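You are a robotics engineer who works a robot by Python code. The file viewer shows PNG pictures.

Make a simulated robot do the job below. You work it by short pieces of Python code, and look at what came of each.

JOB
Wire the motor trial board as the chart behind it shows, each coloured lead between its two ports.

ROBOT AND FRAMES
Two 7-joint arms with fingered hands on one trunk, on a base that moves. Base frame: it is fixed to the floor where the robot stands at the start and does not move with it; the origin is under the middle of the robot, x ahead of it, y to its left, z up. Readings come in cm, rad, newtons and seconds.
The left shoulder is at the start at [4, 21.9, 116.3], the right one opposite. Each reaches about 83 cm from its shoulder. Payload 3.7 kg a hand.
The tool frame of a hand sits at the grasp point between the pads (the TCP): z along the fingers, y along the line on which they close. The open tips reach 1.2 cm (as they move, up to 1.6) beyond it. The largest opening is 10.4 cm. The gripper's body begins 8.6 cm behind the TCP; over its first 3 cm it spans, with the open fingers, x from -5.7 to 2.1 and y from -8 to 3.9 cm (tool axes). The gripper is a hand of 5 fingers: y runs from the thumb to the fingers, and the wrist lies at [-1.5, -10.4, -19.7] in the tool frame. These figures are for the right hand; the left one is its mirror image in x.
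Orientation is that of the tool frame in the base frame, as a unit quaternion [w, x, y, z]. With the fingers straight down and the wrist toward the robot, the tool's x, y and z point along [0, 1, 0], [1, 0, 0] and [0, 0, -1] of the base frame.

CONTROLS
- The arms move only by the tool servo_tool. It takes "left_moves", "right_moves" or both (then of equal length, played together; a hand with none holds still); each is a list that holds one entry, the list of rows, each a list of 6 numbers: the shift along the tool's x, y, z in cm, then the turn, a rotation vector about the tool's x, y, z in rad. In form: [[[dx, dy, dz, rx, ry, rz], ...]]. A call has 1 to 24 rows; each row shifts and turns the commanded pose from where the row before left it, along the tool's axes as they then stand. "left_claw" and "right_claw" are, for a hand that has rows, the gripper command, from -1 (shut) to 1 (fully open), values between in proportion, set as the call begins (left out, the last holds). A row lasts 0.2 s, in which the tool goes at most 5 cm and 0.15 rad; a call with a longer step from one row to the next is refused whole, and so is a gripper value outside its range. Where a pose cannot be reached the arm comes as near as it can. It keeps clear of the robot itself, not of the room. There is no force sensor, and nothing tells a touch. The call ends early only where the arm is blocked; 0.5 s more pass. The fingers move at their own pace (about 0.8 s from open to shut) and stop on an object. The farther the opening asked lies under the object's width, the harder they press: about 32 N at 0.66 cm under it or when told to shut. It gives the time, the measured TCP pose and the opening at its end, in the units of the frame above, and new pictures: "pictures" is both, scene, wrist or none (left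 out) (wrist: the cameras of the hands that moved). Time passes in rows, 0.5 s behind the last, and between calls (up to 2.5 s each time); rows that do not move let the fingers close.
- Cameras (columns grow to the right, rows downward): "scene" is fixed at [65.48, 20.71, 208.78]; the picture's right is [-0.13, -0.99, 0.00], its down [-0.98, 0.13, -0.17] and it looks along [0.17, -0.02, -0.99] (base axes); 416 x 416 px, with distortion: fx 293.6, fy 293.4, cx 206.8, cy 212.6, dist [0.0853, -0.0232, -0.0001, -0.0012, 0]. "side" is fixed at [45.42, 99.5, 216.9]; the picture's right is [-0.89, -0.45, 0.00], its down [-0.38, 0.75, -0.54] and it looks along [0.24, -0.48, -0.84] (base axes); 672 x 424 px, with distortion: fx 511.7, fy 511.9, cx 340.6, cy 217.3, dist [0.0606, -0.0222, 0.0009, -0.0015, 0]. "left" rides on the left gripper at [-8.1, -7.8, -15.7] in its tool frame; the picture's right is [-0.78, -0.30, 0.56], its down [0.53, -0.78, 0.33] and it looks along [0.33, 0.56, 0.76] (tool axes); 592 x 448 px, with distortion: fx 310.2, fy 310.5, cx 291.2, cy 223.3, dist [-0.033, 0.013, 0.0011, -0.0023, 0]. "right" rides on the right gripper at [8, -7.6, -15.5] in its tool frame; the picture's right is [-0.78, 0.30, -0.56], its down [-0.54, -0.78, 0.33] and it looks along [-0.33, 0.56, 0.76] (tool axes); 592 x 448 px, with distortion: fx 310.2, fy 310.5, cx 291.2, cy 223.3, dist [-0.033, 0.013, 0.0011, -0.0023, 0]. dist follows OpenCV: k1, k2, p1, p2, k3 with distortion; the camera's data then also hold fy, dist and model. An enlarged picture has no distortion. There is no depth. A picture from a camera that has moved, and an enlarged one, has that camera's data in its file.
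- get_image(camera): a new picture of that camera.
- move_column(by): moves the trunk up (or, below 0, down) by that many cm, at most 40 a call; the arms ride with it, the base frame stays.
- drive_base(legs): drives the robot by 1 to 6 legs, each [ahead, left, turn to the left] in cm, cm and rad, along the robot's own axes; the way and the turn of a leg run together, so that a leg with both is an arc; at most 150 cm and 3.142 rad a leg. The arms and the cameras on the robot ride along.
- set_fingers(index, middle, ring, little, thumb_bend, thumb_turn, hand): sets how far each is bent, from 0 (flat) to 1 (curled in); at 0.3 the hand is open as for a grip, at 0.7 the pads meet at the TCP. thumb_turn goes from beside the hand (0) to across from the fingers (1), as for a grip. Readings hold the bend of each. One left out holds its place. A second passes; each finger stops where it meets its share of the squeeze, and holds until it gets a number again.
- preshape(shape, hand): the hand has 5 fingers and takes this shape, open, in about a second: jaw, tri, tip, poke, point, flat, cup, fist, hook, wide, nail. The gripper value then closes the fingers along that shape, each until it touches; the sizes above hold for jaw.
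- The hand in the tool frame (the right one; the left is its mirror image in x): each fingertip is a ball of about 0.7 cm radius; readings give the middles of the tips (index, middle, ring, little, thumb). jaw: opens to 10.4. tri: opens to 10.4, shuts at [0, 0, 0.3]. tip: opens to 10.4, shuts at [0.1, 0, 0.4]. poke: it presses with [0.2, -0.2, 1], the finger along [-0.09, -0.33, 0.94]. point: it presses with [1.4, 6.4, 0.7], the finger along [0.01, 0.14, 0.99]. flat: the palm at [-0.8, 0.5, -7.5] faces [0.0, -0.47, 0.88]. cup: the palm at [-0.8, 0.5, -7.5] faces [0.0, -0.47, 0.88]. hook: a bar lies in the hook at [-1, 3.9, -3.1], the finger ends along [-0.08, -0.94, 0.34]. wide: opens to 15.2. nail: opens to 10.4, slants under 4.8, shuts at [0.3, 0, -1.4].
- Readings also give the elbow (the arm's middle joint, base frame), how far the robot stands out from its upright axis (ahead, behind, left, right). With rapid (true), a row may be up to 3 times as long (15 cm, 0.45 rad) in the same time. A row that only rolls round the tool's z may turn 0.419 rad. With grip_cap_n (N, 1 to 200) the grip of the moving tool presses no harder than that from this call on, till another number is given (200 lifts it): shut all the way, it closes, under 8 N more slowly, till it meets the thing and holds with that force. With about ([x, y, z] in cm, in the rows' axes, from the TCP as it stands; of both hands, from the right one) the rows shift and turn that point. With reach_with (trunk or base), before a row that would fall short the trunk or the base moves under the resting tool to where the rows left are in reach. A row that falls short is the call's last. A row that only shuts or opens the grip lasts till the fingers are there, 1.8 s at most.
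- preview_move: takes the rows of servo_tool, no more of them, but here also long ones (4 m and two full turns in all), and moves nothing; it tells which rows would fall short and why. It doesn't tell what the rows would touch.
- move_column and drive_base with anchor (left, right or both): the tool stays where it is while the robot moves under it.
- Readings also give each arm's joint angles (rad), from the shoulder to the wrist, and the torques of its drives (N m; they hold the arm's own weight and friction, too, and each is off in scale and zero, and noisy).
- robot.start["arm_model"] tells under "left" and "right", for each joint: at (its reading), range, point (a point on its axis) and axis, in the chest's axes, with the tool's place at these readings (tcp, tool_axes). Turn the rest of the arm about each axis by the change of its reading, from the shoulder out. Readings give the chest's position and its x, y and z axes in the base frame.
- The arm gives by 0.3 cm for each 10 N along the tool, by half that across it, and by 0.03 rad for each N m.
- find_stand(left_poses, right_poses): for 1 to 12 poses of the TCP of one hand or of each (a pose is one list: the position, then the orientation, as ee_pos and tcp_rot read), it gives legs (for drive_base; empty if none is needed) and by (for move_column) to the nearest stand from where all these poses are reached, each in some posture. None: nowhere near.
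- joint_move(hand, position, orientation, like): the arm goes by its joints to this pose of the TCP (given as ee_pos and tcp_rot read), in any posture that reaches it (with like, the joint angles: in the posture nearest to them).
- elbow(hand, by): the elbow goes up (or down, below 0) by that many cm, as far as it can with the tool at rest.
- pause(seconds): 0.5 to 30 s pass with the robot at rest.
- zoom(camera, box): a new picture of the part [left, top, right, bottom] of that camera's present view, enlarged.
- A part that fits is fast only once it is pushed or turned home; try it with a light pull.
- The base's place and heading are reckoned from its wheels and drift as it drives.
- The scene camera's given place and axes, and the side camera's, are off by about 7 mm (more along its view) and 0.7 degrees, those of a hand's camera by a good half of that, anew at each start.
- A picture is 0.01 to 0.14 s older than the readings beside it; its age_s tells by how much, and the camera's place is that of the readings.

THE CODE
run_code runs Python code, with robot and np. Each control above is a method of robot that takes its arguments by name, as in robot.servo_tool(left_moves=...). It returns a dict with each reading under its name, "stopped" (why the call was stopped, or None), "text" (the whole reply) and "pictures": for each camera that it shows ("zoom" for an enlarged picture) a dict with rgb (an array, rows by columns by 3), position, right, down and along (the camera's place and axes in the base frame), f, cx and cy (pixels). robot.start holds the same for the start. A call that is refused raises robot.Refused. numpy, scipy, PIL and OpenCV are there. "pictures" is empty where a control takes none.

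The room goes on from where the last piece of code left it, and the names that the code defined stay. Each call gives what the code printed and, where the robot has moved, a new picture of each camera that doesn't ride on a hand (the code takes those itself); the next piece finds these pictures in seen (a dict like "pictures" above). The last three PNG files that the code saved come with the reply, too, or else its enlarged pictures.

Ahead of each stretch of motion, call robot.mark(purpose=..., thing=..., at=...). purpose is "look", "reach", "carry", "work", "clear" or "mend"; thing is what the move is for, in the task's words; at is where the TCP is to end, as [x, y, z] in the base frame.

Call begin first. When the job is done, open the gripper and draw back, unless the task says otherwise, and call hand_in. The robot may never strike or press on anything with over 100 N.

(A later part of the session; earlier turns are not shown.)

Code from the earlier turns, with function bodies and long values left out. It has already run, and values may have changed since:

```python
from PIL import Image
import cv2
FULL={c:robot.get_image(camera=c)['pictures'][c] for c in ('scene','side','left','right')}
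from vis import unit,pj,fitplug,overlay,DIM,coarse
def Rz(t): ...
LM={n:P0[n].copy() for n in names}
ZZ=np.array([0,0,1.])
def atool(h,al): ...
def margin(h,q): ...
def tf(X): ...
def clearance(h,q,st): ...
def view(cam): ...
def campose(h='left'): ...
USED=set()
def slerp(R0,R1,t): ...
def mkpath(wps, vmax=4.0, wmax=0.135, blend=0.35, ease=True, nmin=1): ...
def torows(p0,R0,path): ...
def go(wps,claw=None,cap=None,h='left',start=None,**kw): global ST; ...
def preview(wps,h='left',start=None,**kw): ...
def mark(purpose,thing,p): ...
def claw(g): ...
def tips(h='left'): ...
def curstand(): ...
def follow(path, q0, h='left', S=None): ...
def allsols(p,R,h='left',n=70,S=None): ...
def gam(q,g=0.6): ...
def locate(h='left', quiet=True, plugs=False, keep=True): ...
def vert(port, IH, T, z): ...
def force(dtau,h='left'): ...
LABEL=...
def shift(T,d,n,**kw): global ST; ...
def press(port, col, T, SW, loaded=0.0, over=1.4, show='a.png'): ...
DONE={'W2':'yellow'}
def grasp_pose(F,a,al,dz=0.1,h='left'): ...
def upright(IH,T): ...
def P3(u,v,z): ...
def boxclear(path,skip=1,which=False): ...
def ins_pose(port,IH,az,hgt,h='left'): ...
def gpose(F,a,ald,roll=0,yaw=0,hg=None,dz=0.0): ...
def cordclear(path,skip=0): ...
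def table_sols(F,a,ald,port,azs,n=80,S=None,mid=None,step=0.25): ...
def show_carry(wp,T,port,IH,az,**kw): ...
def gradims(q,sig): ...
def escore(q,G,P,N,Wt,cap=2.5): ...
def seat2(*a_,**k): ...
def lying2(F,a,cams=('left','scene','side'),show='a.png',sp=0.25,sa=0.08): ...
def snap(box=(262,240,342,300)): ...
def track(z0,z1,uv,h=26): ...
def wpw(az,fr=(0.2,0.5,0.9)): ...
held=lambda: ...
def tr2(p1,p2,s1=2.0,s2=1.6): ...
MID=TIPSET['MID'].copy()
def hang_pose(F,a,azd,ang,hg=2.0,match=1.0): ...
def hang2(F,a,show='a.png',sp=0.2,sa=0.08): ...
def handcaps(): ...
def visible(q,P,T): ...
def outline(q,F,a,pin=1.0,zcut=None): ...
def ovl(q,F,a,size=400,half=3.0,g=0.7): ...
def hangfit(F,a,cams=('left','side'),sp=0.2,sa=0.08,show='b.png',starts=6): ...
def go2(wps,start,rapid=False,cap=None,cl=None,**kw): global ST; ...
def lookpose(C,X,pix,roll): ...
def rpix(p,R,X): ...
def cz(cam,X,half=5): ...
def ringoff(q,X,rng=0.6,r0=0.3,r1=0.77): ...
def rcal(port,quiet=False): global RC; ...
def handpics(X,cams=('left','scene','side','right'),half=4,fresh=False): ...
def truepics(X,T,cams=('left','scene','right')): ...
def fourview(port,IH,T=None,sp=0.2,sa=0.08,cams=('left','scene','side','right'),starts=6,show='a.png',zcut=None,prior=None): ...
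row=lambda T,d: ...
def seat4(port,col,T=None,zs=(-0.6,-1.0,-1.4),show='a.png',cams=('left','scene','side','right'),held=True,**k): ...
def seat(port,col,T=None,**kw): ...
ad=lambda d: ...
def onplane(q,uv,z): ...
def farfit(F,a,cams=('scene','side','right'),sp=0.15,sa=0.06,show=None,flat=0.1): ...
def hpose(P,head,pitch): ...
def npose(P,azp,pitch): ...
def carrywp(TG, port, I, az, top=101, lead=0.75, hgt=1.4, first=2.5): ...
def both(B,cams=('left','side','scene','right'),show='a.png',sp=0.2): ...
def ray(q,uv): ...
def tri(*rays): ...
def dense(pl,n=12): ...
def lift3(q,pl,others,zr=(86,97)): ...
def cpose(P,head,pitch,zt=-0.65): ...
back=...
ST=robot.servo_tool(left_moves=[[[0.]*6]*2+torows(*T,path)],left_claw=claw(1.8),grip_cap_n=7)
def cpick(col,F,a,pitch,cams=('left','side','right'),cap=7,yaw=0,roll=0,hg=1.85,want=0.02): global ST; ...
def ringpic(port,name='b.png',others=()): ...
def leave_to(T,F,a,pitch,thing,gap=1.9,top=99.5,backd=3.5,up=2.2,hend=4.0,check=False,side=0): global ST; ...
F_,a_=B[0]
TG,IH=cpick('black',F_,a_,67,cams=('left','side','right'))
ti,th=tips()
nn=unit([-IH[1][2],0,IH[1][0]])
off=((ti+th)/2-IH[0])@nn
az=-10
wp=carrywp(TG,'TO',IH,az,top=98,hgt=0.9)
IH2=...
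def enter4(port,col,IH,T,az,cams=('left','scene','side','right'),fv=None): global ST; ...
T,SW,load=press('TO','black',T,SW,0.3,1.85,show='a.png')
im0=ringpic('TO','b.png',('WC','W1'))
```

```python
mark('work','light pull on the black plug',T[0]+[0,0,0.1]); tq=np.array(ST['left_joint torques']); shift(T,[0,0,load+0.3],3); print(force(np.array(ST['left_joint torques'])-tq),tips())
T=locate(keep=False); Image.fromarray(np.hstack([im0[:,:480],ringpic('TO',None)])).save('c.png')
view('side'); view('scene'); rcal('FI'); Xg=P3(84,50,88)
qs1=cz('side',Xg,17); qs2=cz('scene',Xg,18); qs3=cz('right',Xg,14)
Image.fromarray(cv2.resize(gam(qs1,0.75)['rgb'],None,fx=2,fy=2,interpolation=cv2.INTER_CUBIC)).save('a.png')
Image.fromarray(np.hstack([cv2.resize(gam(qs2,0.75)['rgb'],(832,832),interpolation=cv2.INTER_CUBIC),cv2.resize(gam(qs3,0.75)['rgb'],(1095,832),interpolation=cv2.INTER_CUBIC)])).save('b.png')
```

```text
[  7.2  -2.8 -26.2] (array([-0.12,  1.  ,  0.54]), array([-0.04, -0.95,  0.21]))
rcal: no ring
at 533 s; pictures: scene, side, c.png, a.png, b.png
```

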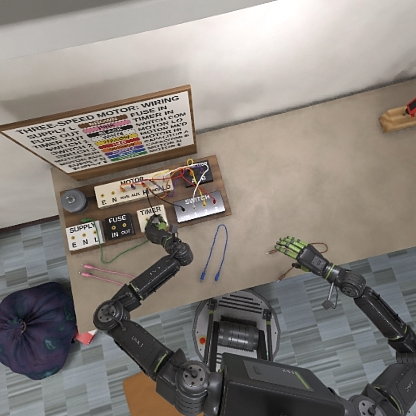

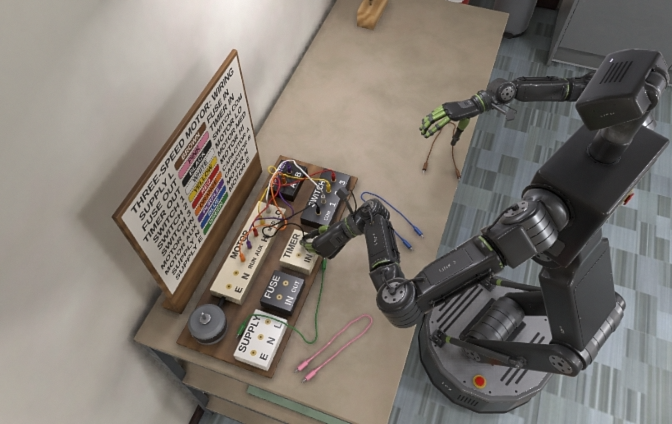

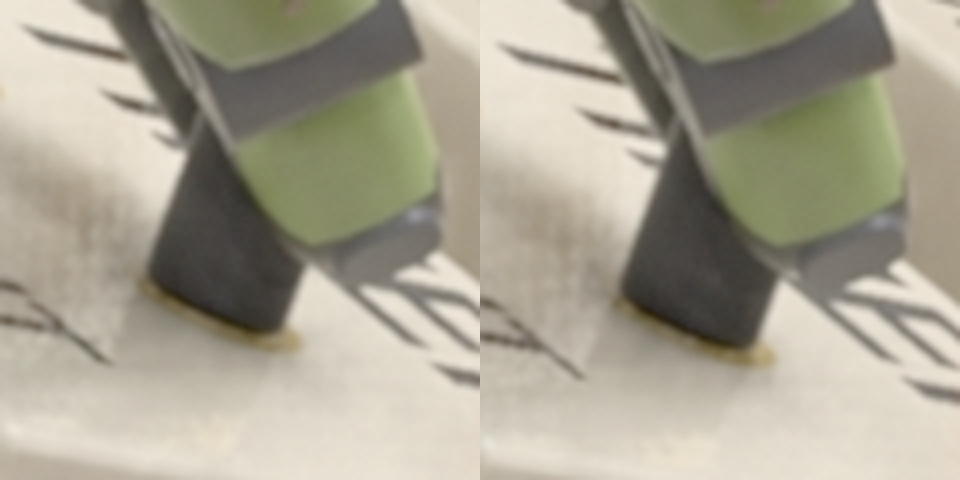

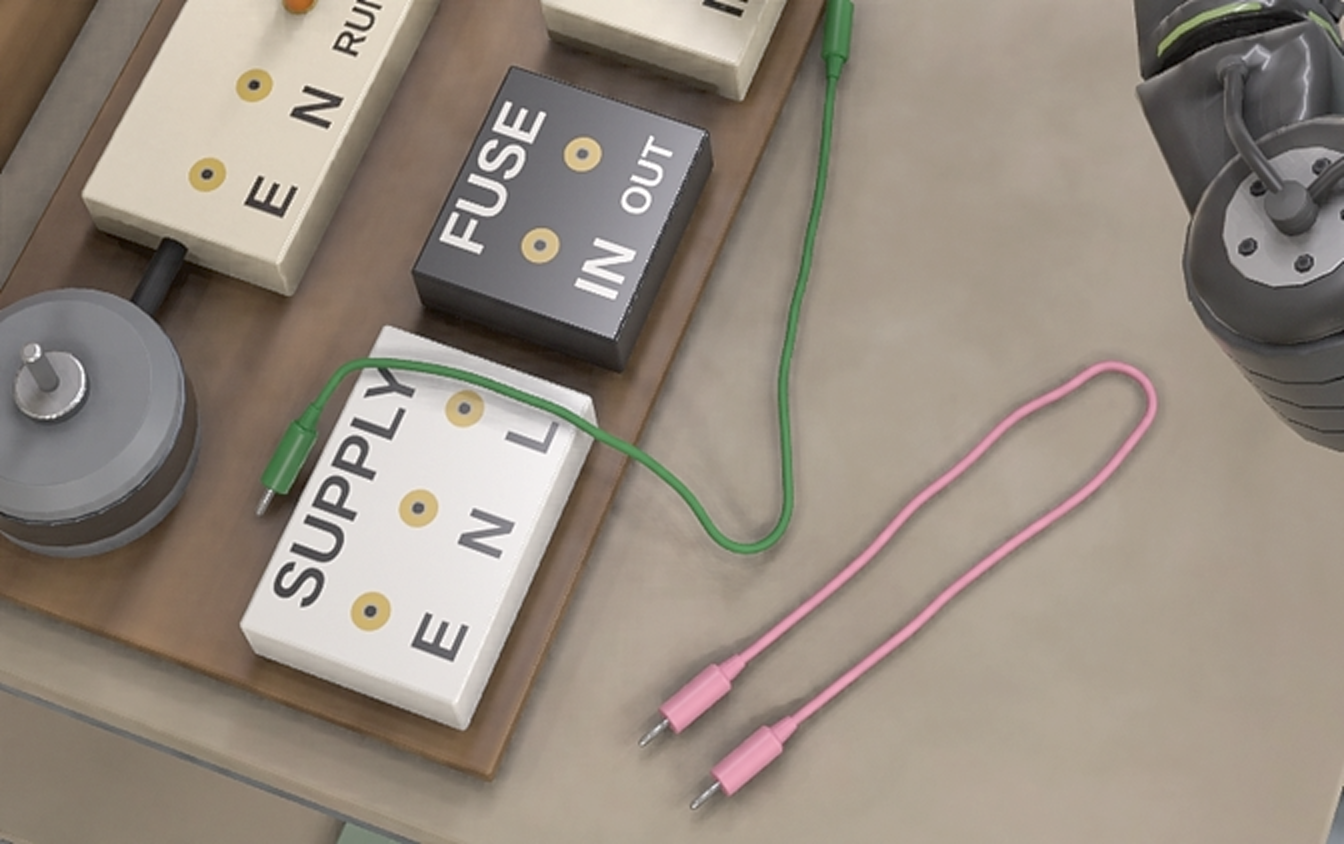

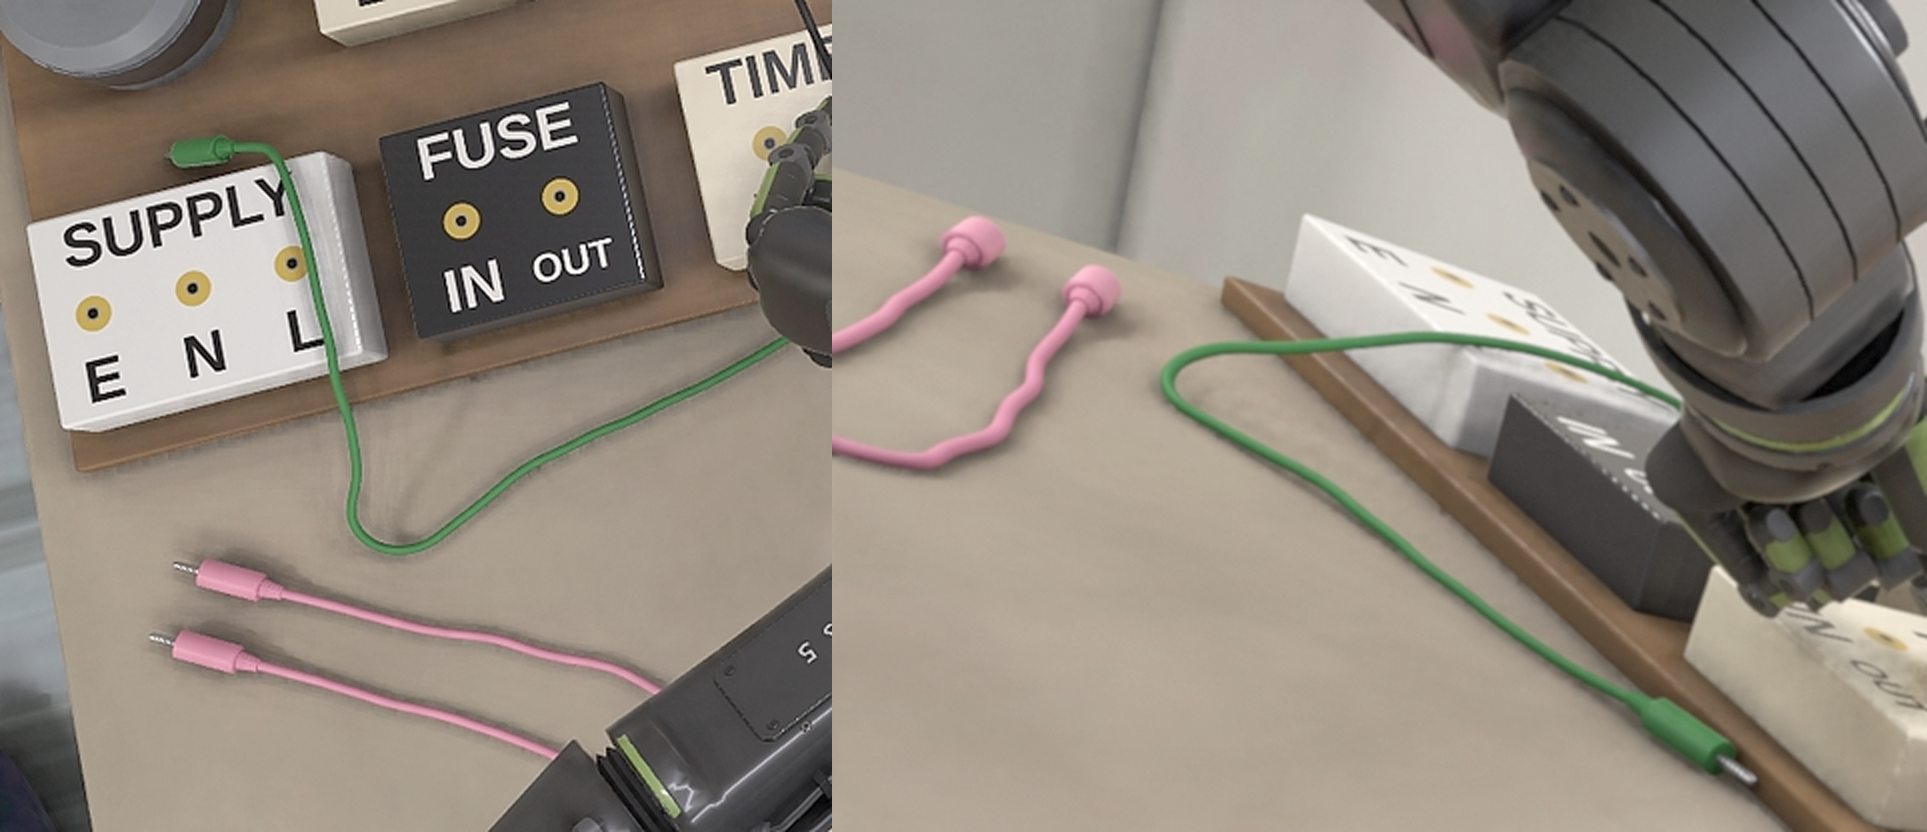

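```python
USED.add('TO'); DONE['TO']='black'
pl_sd=np.array([(345,372),(380,362),(430,368),(500,388),(560,410),(600,435),(640,458),(680,490),(710,528),(740,548),(770,542),(787,510),(783,440),(783,380),(795,310),(810,250),(822,170),(833,80)])/2
pl_sc=np.array([(270,150),(290,190),(310,260),(325,330),(333,362),(340,390),(349,420),(355,450),(355,480),(353,510),(365,540),(400,550),(430,541),(480,505),(530,468),(600,432),(700,385),(780,342)])/2
pl_r=(np.array([(1675,400),(1620,375),(1540,352),(1450,338),(1380,342),(1300,348),(1230,348),(1185,358),(1167,378),(1178,403),(1220,428),(1300,470),(1370,525),(1450,585),(1550,655),(1630,700)])-[832,0])/(1095/592)
C3=lift3(qs2,pl_sc,[(qs3,pl_r),(qs1,pl_sd)],zr=(85.9,94)); s_=np.r_[0,np.cumsum(np.linalg.norm(np.diff(C3[:,:3],axis=0),axis=1))]
for c,s1 in zip(C3,s_): print(round(s1,1),tf(c[:3]).round(1),c[2].round(2),c[3].round(2))
```

```text
0.0 [96.3 53. ] 90.5 0.67
2.1 [94.3 52.4] 90.85 0.11
5.4 [91.1 52. ] 91.05 0.15
8.4 [88.  52.1] 90.8 0.24
9.8 [86.7 52.1] 90.5 0.14
11.1 [85.5 52.2] 89.95 0.13
12.5 [84.2 52.2] 89.45 0.09
13.9 [83.  52.5] 88.75 0.13
15.3 [81.8 52.9] 88.1 0.1
16.7 [80.7 53.5] 87.5 0.12
18.2 [79.4 53.5] 86.75 0.33
19.8 [78.6 52.2] 86.4 0.13
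21.0 [78.7 51. ] 86.05 0.1
23.7 [79.6 48.5] 86.15 0.18
26.3 [80.7 46.1] 86.15 0.11
29.7 [81.5 42.8] 86.0 0.11
34.5 [82.4 38.1] 86.05 0.1
38.4 [83.3 34.3] 86.2 0.1
at 533 s; pictures: none, as the robot has not moved
```

```python
Cp=P3(82.4,52.7,88.4); head,pitch=-5,62; Tc_=cpose(Cp,head,pitch); f=unit([T[1][0,2],T[1][1,2],0])
wp=[(T[0]-3.5*f+[0,0,2.2],T[1]),(P3(83,40,97),slerp(T[1],Tc_[1],0.6)),back(Tc_,6.5),back(Tc_,3.0)]
slide=[cpose(P3(80.6,53.6,88.4),5,62),cpose(P3(78.6,53.6,88.6),15,62),cpose(P3(77.8,53,90.5),15,60)]
lift=[cpose(P3(80,53,98),0,58),cpose(P3(86,53.5,107),-25,56),cpose(P3(87,52,114),-55,56),cpose(P3(84,49,118),-75,56)]
lay=[cpose(P3(76.6,44,110.5),-85,58),cpose(P3(88,44,106.5),-85,60),cpose(P3(98,44,95),-85,64)]
p1=mkpath([T]+wp); p2=mkpath([wp[-1],Tc_]+slide+lift+lay); qs,e=follow(p1+p2,ST['left_joint angles'])
print(len(p1),len(p2),'e %.2f'%e,qs[len(p1)].round(2),qs[-1].round(2),'mg %.2f ac %.1f'%(min(margin('left',x) for x in qs[3:]),min(clearance('left',x,curstand()) for x in qs)),boxclear(p1[1:]+p2,1,True),cordclear(p2),preview(wp+[Tc_]+slide+lift+lay,start=T)['text'].split('\n')[0][:250])
```

```text
10 27 e 0.00 [ 0.47  1.68 -1.19  1.8   0.55 -1.06  2.82] [ 1.37  1.34 -1.78  0.87  2.42 -0.63 -0.22] mg 0.03 ac 11.2 (2.25, 10, (10, 7)) {'yellow': 18.6, 'red': 14.4, 'purple': 10.6, 'orange': 6.8} every row is in reach
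at 533 s; pictures: scene, side
```

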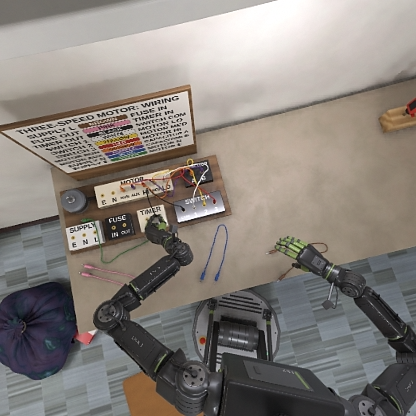

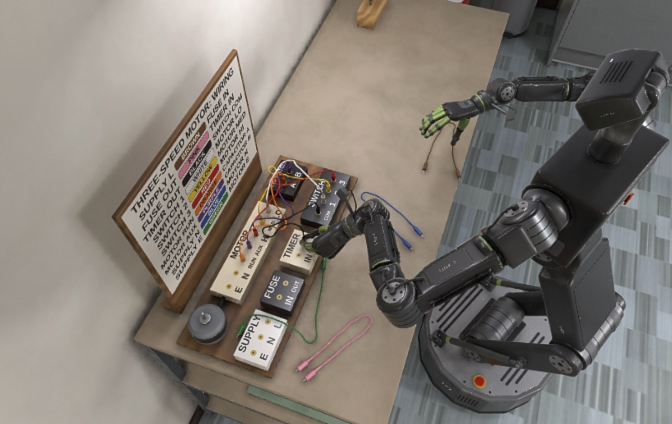

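```python
mark('mend','green lead out of the trench',Tc_[0]); ST=robot.servo_tool(left_moves=[[[0.]*6]+torows(*T,mkpath([T]+wp,vmax=3.6))],left_claw=claw(1.9),grip_cap_n=200); print(ST['stopped'],tips())
def cordpic(Cp,Tc_,C3,cams=('left','right','side')):
    tp_=[Tc_[0]+Tc_[1]@t for t in tips()]; ims=[]
    for c in cams:
        view(c); q=cz(c,Cp,5); im=cv2.resize(gam(q,0.65)['rgb'],None,fx=1.5,fy=1.5,interpolation=cv2.INTER_CUBIC)
        for P_,col_ in [(p_,(255,0,255)) for p_ in tp_]+[(c_[:3],(0,255,255)) for c_ in C3]+[(Cp,(255,0,0))]: cv2.drawMarker(im,tuple(int(x) for x in pj(q,P_[None])[0]*1.5),col_,cv2.MARKER_CROSS,10,1)
        h_,w_=im.shape[:2]; ims.append(im[(h_-600)//2:(h_+600)//2,(w_-560)//2:(w_+560)//2])
    Image.fromarray(np.hstack(ims)).save('a.png')
rcal('FO'); cordpic(Cp,Tc_,C3); T=campose()
```

```text
None (array([0.02, 1.71, 0.43]), array([ 0.04, -1.67,  0.25]))
rcal [('FI', [-0.16, 0.31], 0.52), ('FO', [-0.14, 0.3], 0.59)] [-0.07  0.03 -0.06]
at 537 s; pictures: scene, side, a.png
```

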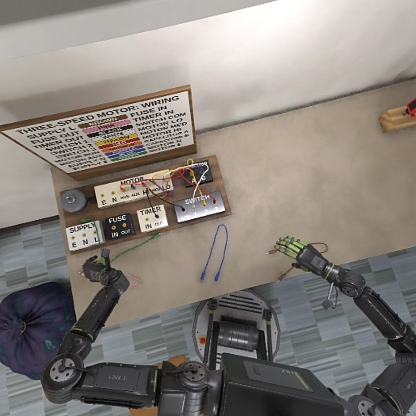

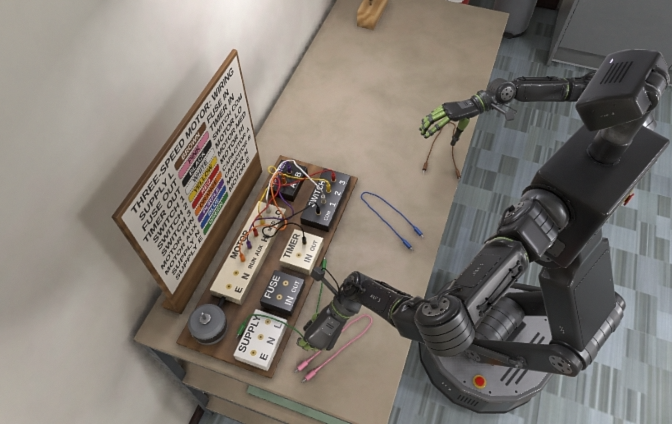

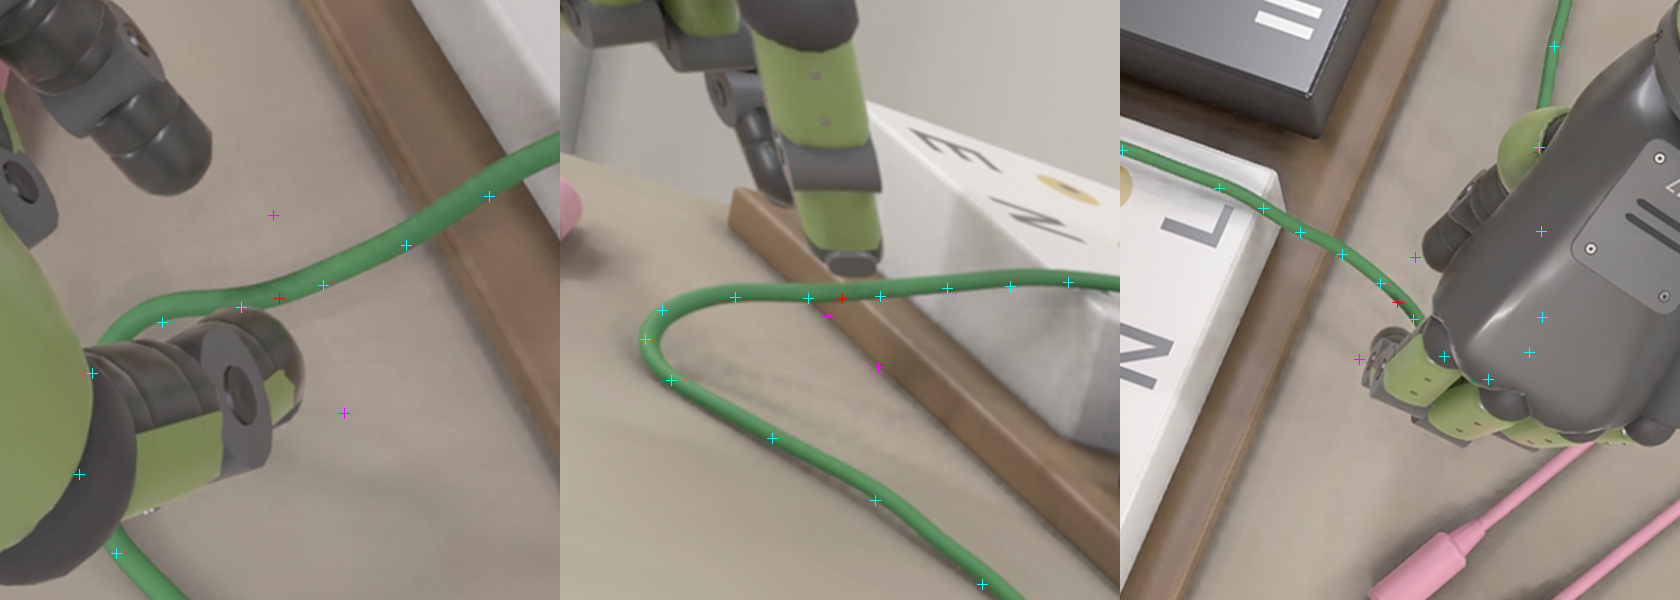

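```python
go([Tc_],start=T,vmax=1.3); ST=robot.servo_tool(left_moves=[[[0.]*6]],left_claw=-1,grip_cap_n=5); print(tips()); view('left'); T=campose()
go2(slide+[cpose(P3(79,53,95),5,58)],T,vmax=1.6,wmax=0.1)
view('left'); view('right'); view('side'); T=campose()
Image.fromarray(np.hstack([cv2.resize(gam(cz(c,P3(82,50,91),14),0.7)['rgb'],(900,684 if c=='right' else 568))[:568] for c in ('side','right')])).save('a.png'); Image.fromarray(gam(FULL['left'],0.7)['rgb']).save('b.png')
```

```text
go 4 rows; off [-0.13  0.08  0.03] [0.1 0.2 0.1] gap 1.97 q [0.46, 1.66, -1.18, 1.78, 0.54, -1.06, 2.82]
(array([-0.18,  0.17,  0.41]), array([ 0.  , -0.65,  0.18]))
go2 9 rows; off [ 0.05 -0.05  0.1 ] gap 0.0 clock 542.8 q [ 1.07  1.8  -1.6   2.    0.6  -1.31  2.85] (array([-0.21,  0.15,  0.35]), array([ 0.02, -0.69,  0.3 ]))
at 543 s; pictures: scene, side, a.png, b.png
```

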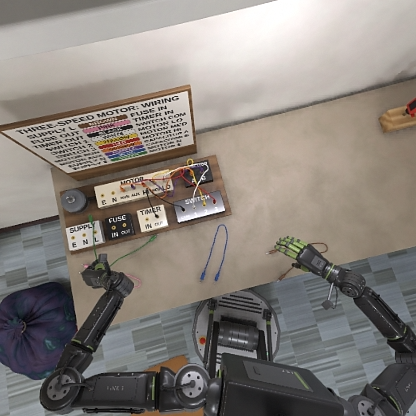

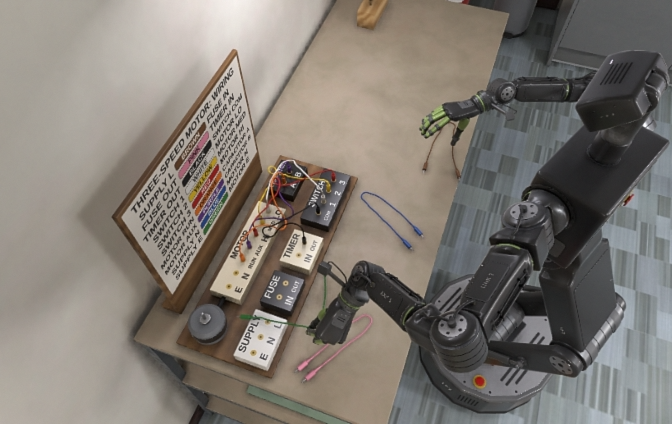

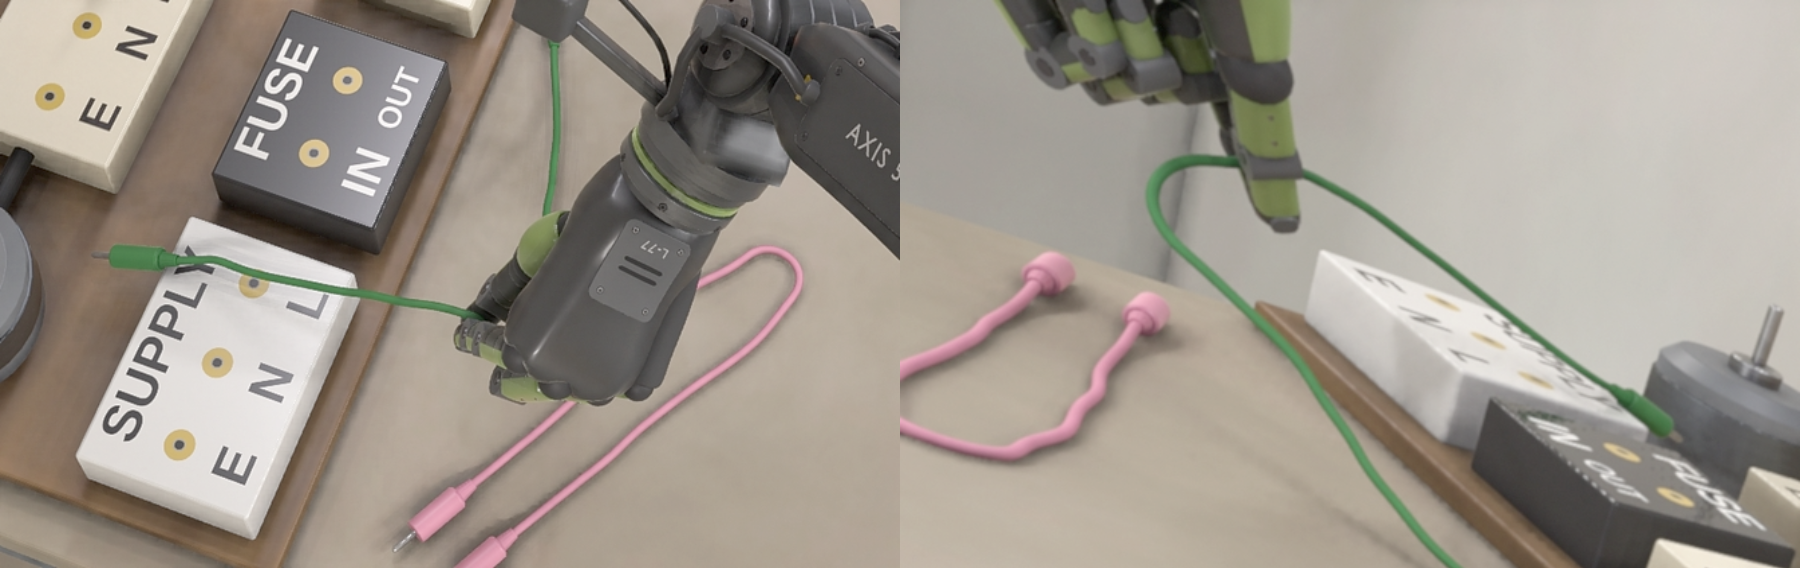

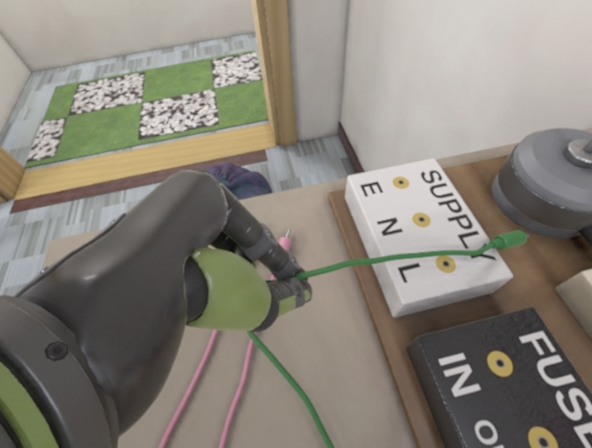

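```python
lift=[cpose(P3(81.5,53,100),-3,57),cpose(P3(86,52.5,107.5),-25,56),cpose(P3(86,50.5,114),-55,56),cpose(P3(82,47,118),-78,56)]
go2(lift,T,vmax=2.8,wmax=0.13); ST=robot.pause(seconds=1.5)
view('left'); view('right'); view('side'); view('scene'); T=campose(); Xc=P3(82,47,97); qa=cz('right',Xc,9); qb=cz('left',Xc,9); qc=cz('side',Xc,9)
Image.fromarray(np.hstack([gam(qa,0.75)['rgb'],gam(qb,0.75)['rgb'],np.vstack([gam(qc,0.75)['rgb'],np.zeros((450-qc['rgb'].shape[0],qc['rgb'].shape[1],3),np.uint8)])])).save('a.png')
Image.fromarray(gam(cz('right',P3(82,47,106),18),0.75)['rgb']).save('b.png')
```

```text
go2 14 rows; off [-0.28  0.1   0.13] gap 0.0 clock 545.9 q [ 1.36  2.   -1.14  1.62  1.98 -1.01  0.42] (array([-0.21,  0.15,  0.35]), array([ 0.02, -0.69,  0.3 ]))
at 552 s; pictures: scene, side, a.png, b.png
```

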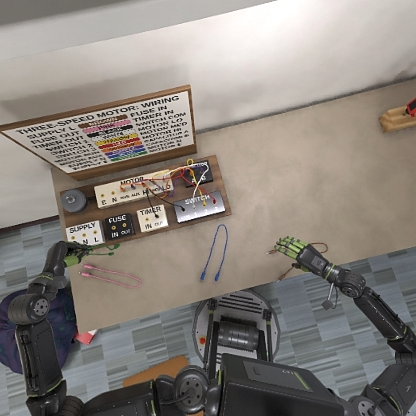

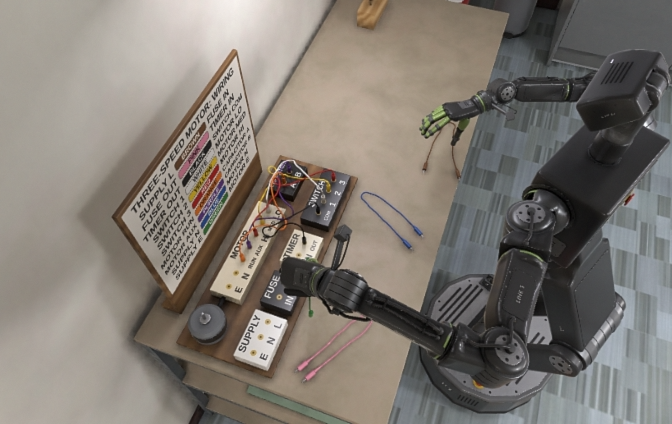

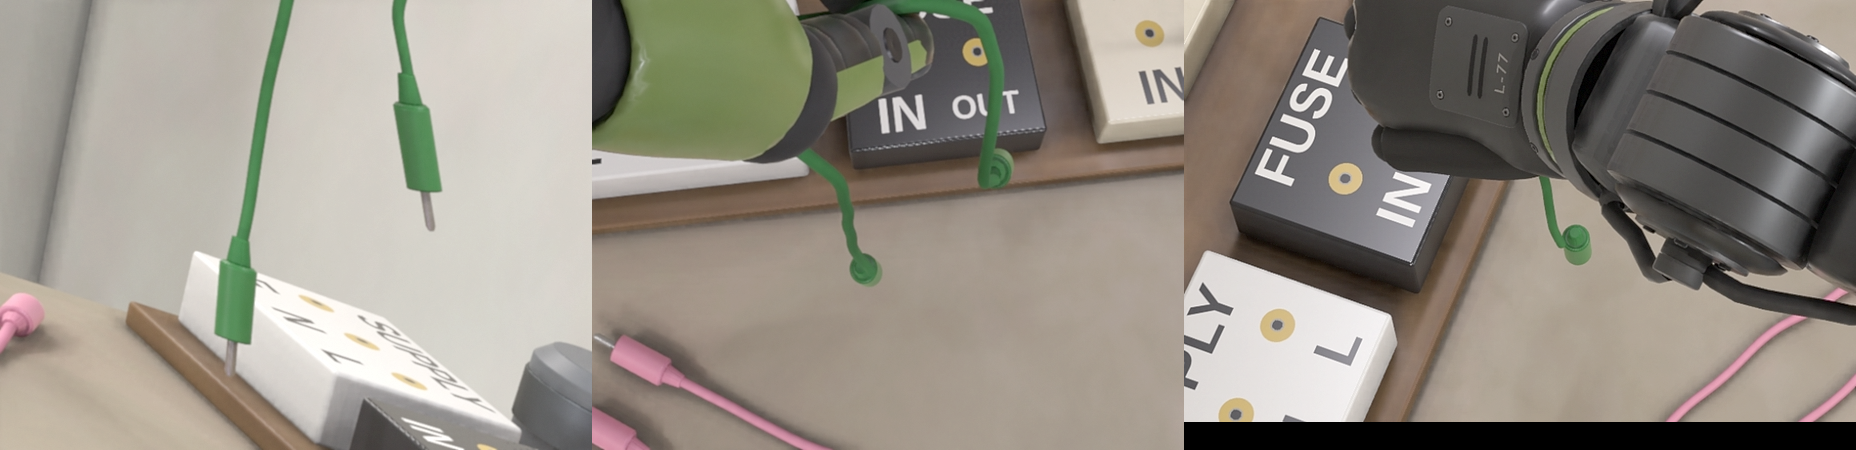

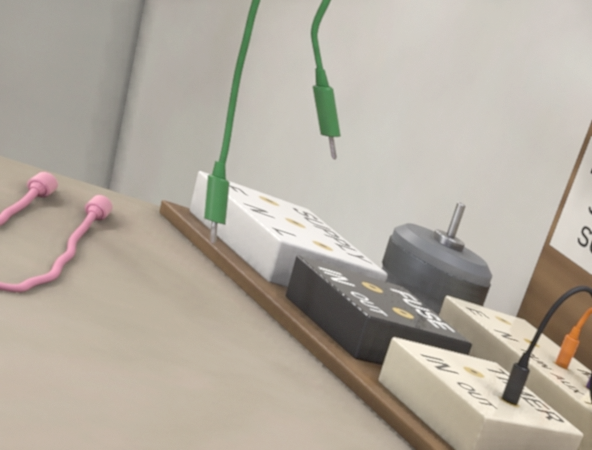

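```python
tA=tri(ray(qa,(231,376)),ray(qb,(276,274))); tB=tri(ray(qa,(431,230)),ray(qb,(410,166))); hk=T[0]+T[1]@np.array([-0.05,0,-0.65]); print(tf(tA),tA[2],tf(tB),tB[2],tf(hk),hk[2])
for uv in ((280,595),(350,612),(420,630),(500,642),(600,665),(660,692)): print(tf(onplane(qs2,np.array(uv)/2,86.1)).round(1))
```

```text
[81.518 48.042] 89.71044049395081 [83.528 41.996] 98.75468103892958 [81.768 46.972] 117.94649306891449
[78.  57.7]
[76.6 54.9]
[75.  52.1]
[73.7 48.9]
[71.7 44.9]
[69.9 42.6]
at 552 s; pictures: none, as the robot has not moved
```

```python
hd=-80; T=campose()
seq=mkpath([T,cpose(P3(74.0,41.6,115.2),hd,57)],vmax=1.3,ease=False)
seq+=[cpose(P3(*x),hd,57) for x in ((74.2,41.7,114.0),(75.2,42,112.2),(76.8,42.7,109.8),(78.5,43.6,107.4),(79.7,44.3,105.7),(80.4,44.6,104.8))]
P0=P3(80.4,44.6,86.0); dirn=ad(8)
for el in (83,74,65,56,47,39,32,27,24): seq.append(cpose(P0+(18.7+(90-el)*0.012)*(np.cos(np.radians(el))*dirn+np.sin(np.radians(el))*ZZ),hd,57+(90-el)*0.1))
rows=torows(*T,seq); r=robot.preview_move(left_moves=[rows])['text'].split('\n')[0]; print(len(rows),np.r_[tf(seq[-1][0]),seq[-1][0][2]],cordclear(seq[-3:]),boxclear(seq,1,True),r); assert r.startswith('every')
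mark('mend','lay the green lead over the FUSE block',seq[-1][0]); ST=robot.servo_tool(left_moves=[rows]); print(ST['stopped'])
view('left'); view('right'); view('side'); view('scene')
Image.fromarray(np.hstack([cv2.resize(gam(cz('scene',P3(85,43,89),15),0.7)['rgb'],(684,684)),cv2.resize(gam(cz('right',P3(85,43,89),14),0.7)['rgb'],(900,684))])).save('a.png'); Image.fromarray(gam(FULL['left'],0.7)['rgb']).save('b.png')
```

```text
23 [98.076 46.838 93.324] {'yellow': 21.6, 'red': 17.5, 'purple': 13.6, 'orange': 9.5} (1.23, 22, (2, 8)) every row is in reach
None
at 560 s; pictures: scene, side, a.png, b.png
```

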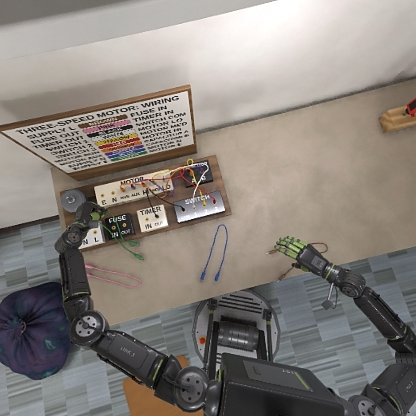

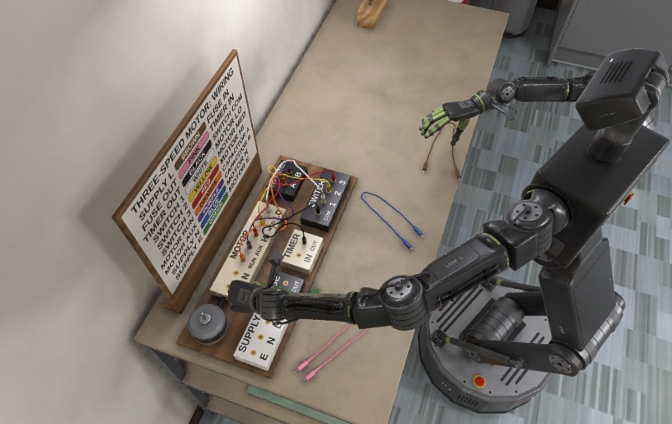

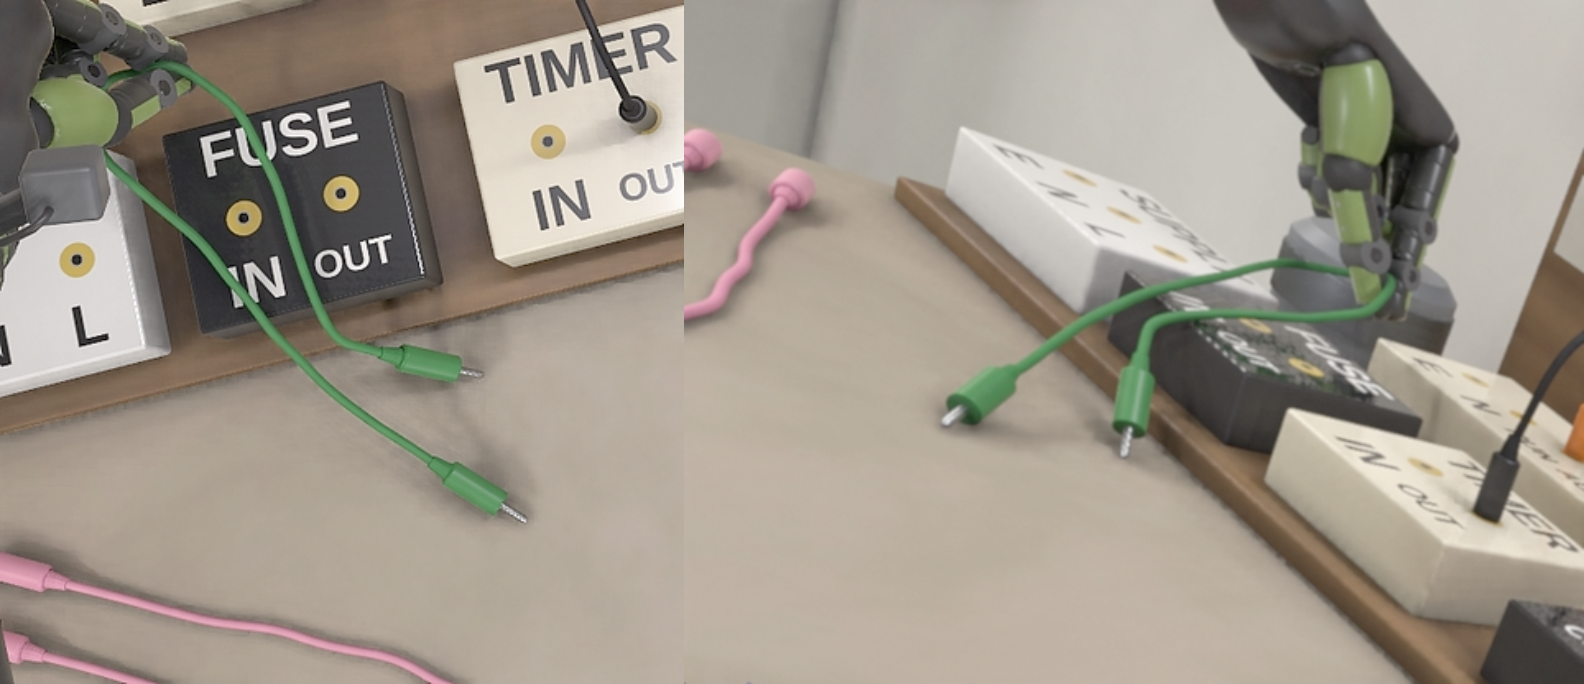

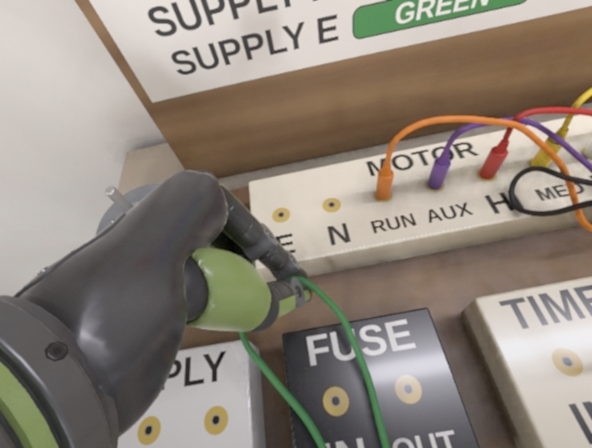

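```python
rcal('FO'); qc=cz('scene',P3(85,43,89),15); qa=cz('right',P3(85,43,89),14); ks=684/416; kk=900/592; B=[]; ims=[]
for fs,ss,fr,sr in (((459,369),(402,357),(1130,424),(1137,372)),((499,504),(448,472),(962,410),(1007,375))):
    Fk=tri(ray(qa,(np.array(fr)-[684,0])/kk),ray(qc,np.array(fs)/ks)); Sk=tri(ray(qa,(np.array(sr)-[684,0])/kk),ray(qc,np.array(ss)/ks))
    F_,a_,im=farfit(Fk,unit(Fk-Sk),cams=('scene','right'),flat=0.3); B.append((F_,a_)); ims.append(im); print('pinch',tf(F_-1.85*a_).round(1),(F_-1.85*a_)[2]-85.9)
Image.fromarray(np.vstack(ims)).save('a.png')
I=(MID+1.8*atool('left',np.radians(48)),atool('left',np.radians(48)))
for port in ('ME','SE'):
    print(port,[(az_,boxclear([ins_pose(port,I,az_,-1.42)],1,True)[0]) for az_ in (-30,-15,0,10,20,30)])
for F_,a_ in B:
    pitch=48-np.degrees(np.arcsin(a_[2])); print('pitch',pitch,boxclear([grasp_pose(F_,a_,np.radians(pitch),dz=0)],1,True)); table_sols(F_,a_,pitch,'ME',(0,),n=50,step=0.6)
print(np.round(ST['left_joint angles'],2))
```

```text
rcal [('FI', [0.04, 0.05], 0.39), ('FO', [0.04, 0.04], 0.71)] [-0.11  0.05 -0.04]
farfit u,v [83.02 38.87] rest 0.40 az -115.3 tilt -37.1 [66.9 61.2]
pinch [83.6 40.2] 2.092528028584539
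farfit u,v [76.8  38.34] rest -0.01 az -138.8 tilt -20.0 [59.  56.5]
pinch [78.1 39.5] 1.1952755537844126
ME [(-30, 0.36), (-15, 1.12), (0, 1.29), (10, 1.32), (20, 1.37), (30, 1.38)]
SE [(-30, 1.92), (-15, 1.47), (0, 1.3), (10, 1.36), (20, 1.42), (30, 1.44)]
pitch 85.1149482215721 (-0.24, 0, (11, 2))
[ 1.56  0.9  -2.33  0.79  2.06 -1.7   2.85] [ 67.  38. 122.] mg 0.15 ac 7.2  | az 0 n 17 e 0.35 mg 0.03 ac -2.1
[ 1.3   0.98 -1.67  0.79  1.63 -1.88  2.9 ] [ 66.  40. 118.] mg 0.10 ac 7.2  | az 0 n 17 e 0.35 mg 0.03 ac -2.1
[ 1.13  0.24  1.29  0.79 -1.52 -1.93  2.04] [ 67.  22. 111.] mg 0.08 ac 7.2  | az 0 n 17 e 0.00 mg 0.12 ac -4.0
[ 1.48  0.94 -2.12  0.79 -1.23  1.76 -0.27] [ 67.  39. 120.] mg 0.25 ac 7.2  | az 0 n 17 e 0.12 mg 0.03 ac -5.6
[ 1.22  0.98 -1.5   0.79 -1.62  1.93 -0.24] [ 65.  40. 117.] mg 0.08 ac 7.2  | az 0 n 17 e 0.12 mg 0.03 ac -5.6
[ 1.14  0.23  1.31  0.79  1.6   1.92 -1.11] [ 67.  22. 111.] mg 0.09 ac 7.2  | az 0 n 17 e 0.00 mg 0.13 ac -4.0
[ 1.45  0.26  2.02  0.79  0.84  1.61 -0.99] [ 70.  22. 118.] mg 0.40 ac 7.2  | az 0 n 17 e 0.00 mg 0.24 ac -4.0
pitch 67.97005100207147 (1.84, 0, (10, 7))
[ 1.55  1.04 -2.22  1.04  1.9  -1.74  2.5 ] [ 65.  42. 121.] mg 0.27 ac 5.5  | az 0 n 17 e 0.00 mg 0.04 ac 0.1
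[ 1.06  0.11  1.35  1.04 -1.67 -1.88  1.39] [ 66.  19. 108.] mg 0.13 ac 5.5  | az 0 n 17 e 0.00 mg 0.17 ac 0.1
[ 1.43  0.15  2.    1.04 -2.33 -1.51  1.55] [ 69.  18. 118.] mg 0.49 ac 5.5  | az 0 n 17 e 0.00 mg 0.27 ac 0.1
[ 1.6   1.01 -2.34  1.04 -1.18  1.7  -0.66] [ 66.  41. 122.] mg 0.23 ac 5.5  | az 0 n 17 e 0.02 mg 0.03 ac -0.0
[ 1.2   1.09 -1.59  1.04 -1.55  1.92 -0.61] [ 64.  44. 117.] mg 0.08 ac 5.5  | az 0 n 17 e 0.02 mg 0.03 ac -0.0
[ 1.02  0.12  1.27  1.04  1.56  1.93 -1.76] [ 65.  19. 107.] mg 0.08 ac 5.5  | az 0 n 17 e 0.00 mg 0.12 ac 0.1
[ 1.45  0.16  2.03  1.04  0.77  1.5  -1.57] [ 69.  19. 119.] mg 0.51 ac 5.5  | az 0 n 17 e 0.00 mg 0.20 ac 0.1
[ 1.26  1.35 -1.68  0.82  2.44 -0.61 -0.22]
at 560 s; pictures: a.png
```

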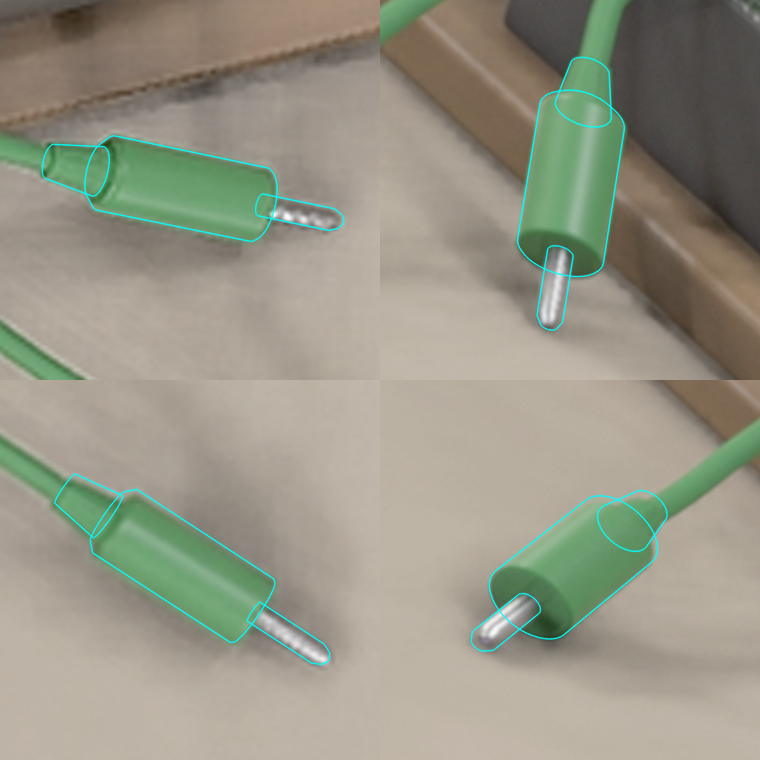

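```python
F_,a_=B[0]; Tn=campose()
def armok(path,q0):
    qs,e=follow(path,q0); ac=[clearance('left',x,curstand()) for x in qs]; return 'e %.2f mg %.2f ac %.1f@%d/%d'%(e,min(margin('left',x) for x in qs),min(ac),np.argmin(ac),len(ac)),qs[-1]
for roll in (-30,-20,20):
    for pitch in (80,88):
        pg,Rg=gpose(F_,a_,pitch,roll); I=(Rg.T@(F_-pg),Rg.T@a_); bc=boxclear([(pg,Rg)],1,True)
        sol=[q_ for q_ in allsols(pg,Rg,n=30) if q_[5]<0 and q_[2]<0]
        print(roll,pitch,bc,'alpha %.0f'%np.degrees(np.arctan2(I[1][0],I[1][2])),[q_.round(2) for q_ in sol[:1]])
        if sol and bc[0]>0.4:
            for port,az_ in (('ME',0),('ME',-12),('SE',0),('SE',-20)):
                s,qe=armok(mkpath([(pg,Rg)]+carrywp((pg,Rg),port,I,az_,top=101)+[ins_pose(port,I,az_,-1.5)]),sol[0]); print('     ',port,az_,s,qe.round(2))
```

```text
-30 80 (-0.95, 0, (11, 2)) alpha 43 []
-30 88 (-0.95, 0, (11, 2)) alpha 51 []
-20 80 (-0.87, 0, (11, 2)) alpha 43 []
-20 88 (-0.81, 0, (11, 2)) alpha 51 []
20 80 (0.54, 0, (11, 2)) alpha 43 [array([ 0.68,  1.11, -0.63,  1.17,  1.19, -1.92,  2.74])]
      ME 0 e 0.00 mg 0.05 ac 5.0@12/13 [ 0.87  1.02 -0.96  0.94  0.32 -1.08  2.46]
      ME -12 e 0.00 mg 0.06 ac 5.3@14/15 [ 0.8   1.11 -0.94  1.01  0.4  -0.88  2.33]
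      SE 0 e 0.00 mg 0.06 ac 11.1@0/13 [ 0.57  1.6  -1.21  1.4   0.48 -0.81  2.87]
      SE -20 e 0.00 mg 0.07 ac 10.7@0/15 [ 0.85  1.67 -1.58  1.32  0.3  -0.37  2.85]
20 88 (0.73, 0, (11, 2)) alpha 51 [array([ 0.58,  1.09, -0.52,  1.3 ,  1.07, -1.93,  2.88])]
      ME 0 e 0.00 mg 0.06 ac 3.2@12/13 [ 0.7   1.   -0.76  1.01  0.12 -1.04  2.6 ]
      ME -12 e 0.00 mg 0.07 ac 3.9@14/15 [ 0.6   1.09 -0.71  1.07  0.19 -0.81  2.49]
      SE 0 e 0.04 mg 0.03 ac 11.6@0/13 [ 1.96  1.68 -2.54  1.44  0.29 -0.81  2.97]
      SE -20 e 0.00 mg 0.03 ac 11.2@0/15 [ 1.96  1.77 -2.54  1.32  0.05 -0.36  2.93]
at 560 s; pictures: none, as the robot has not moved
```

```python
def yawmix(R0,Rg,dy=None):
    h=lambda R:np.arctan2(R[1,1],R[0,1])
    if dy is None: dy=(h(Rg)-h(R0)+np.pi)%(2*np.pi)-np.pi
    R1=Rz(-dy)@Rg; return lambda fy,fr:Rz(fy*dy)@slerp(R0,R1,fr)
roll=22; pitch=85; pg,Rg=gpose(F_,a_,pitch,roll); T=campose(); Rm=yawmix(T[1],Rg); ax=-Rg[:,2]
wp=[(T[0]+[0,0,4],T[1]),(P3(93,45,101),Rm(0.25,0.3)),(P3(87,42,101),Rm(0.6,0.7)),(pg+9*ax,Rm(0.93,0.97)),(pg+4.5*ax,Rg)]
path=mkpath([T]+wp,wmax=0.145); print(len(path),armok(path+[(pg,Rg)],ST['left_joint angles']),boxclear(path[1:]+[(pg,Rg)],1,True)); r=preview(wp+[(pg,Rg)],start=T)['text'].split('\n')[0]; print(r); assert r.startswith('every') and len(path)<=22
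mark('reach','first plug of the green lead',pg); ST=robot.servo_tool(left_moves=[[[0.]*6]*2+torows(*T,path)],left_claw=claw(1.8),grip_cap_n=7); print(ST['stopped'],tips(),np.round(ST['left_joint angles'],2))
view('left'); view('scene'); view('side'); rcal('FO')
qa=cz('right',P3(82,41,88),8); qb=cz('left',P3(82,41,88),8); Image.fromarray(np.hstack([cv2.resize(gam(q,0.7)['rgb'],(790,600)) for q in (qb,qa)])).save('a.png')
```

```text
18 ('e 0.00 mg 0.10 ac 10.2@18/19', array([ 1.288,  1.266, -1.621,  1.288,  1.541, -1.585,  2.893])) (0.77, 17, (11, 2))
every row is in reach
None (array([-0.05,  1.64,  0.43]), array([ 0.  , -1.78,  0.25])) [ 1.5   1.36 -1.75  1.39  1.57 -1.67  2.9 ]
rcal [('FI', [-0.02, -0.01], 0.53), ('FO', [-0.01, -0.01], 0.59)] [-0.09  0.04 -0.05]
at 566 s; pictures: scene, side, a.png
```

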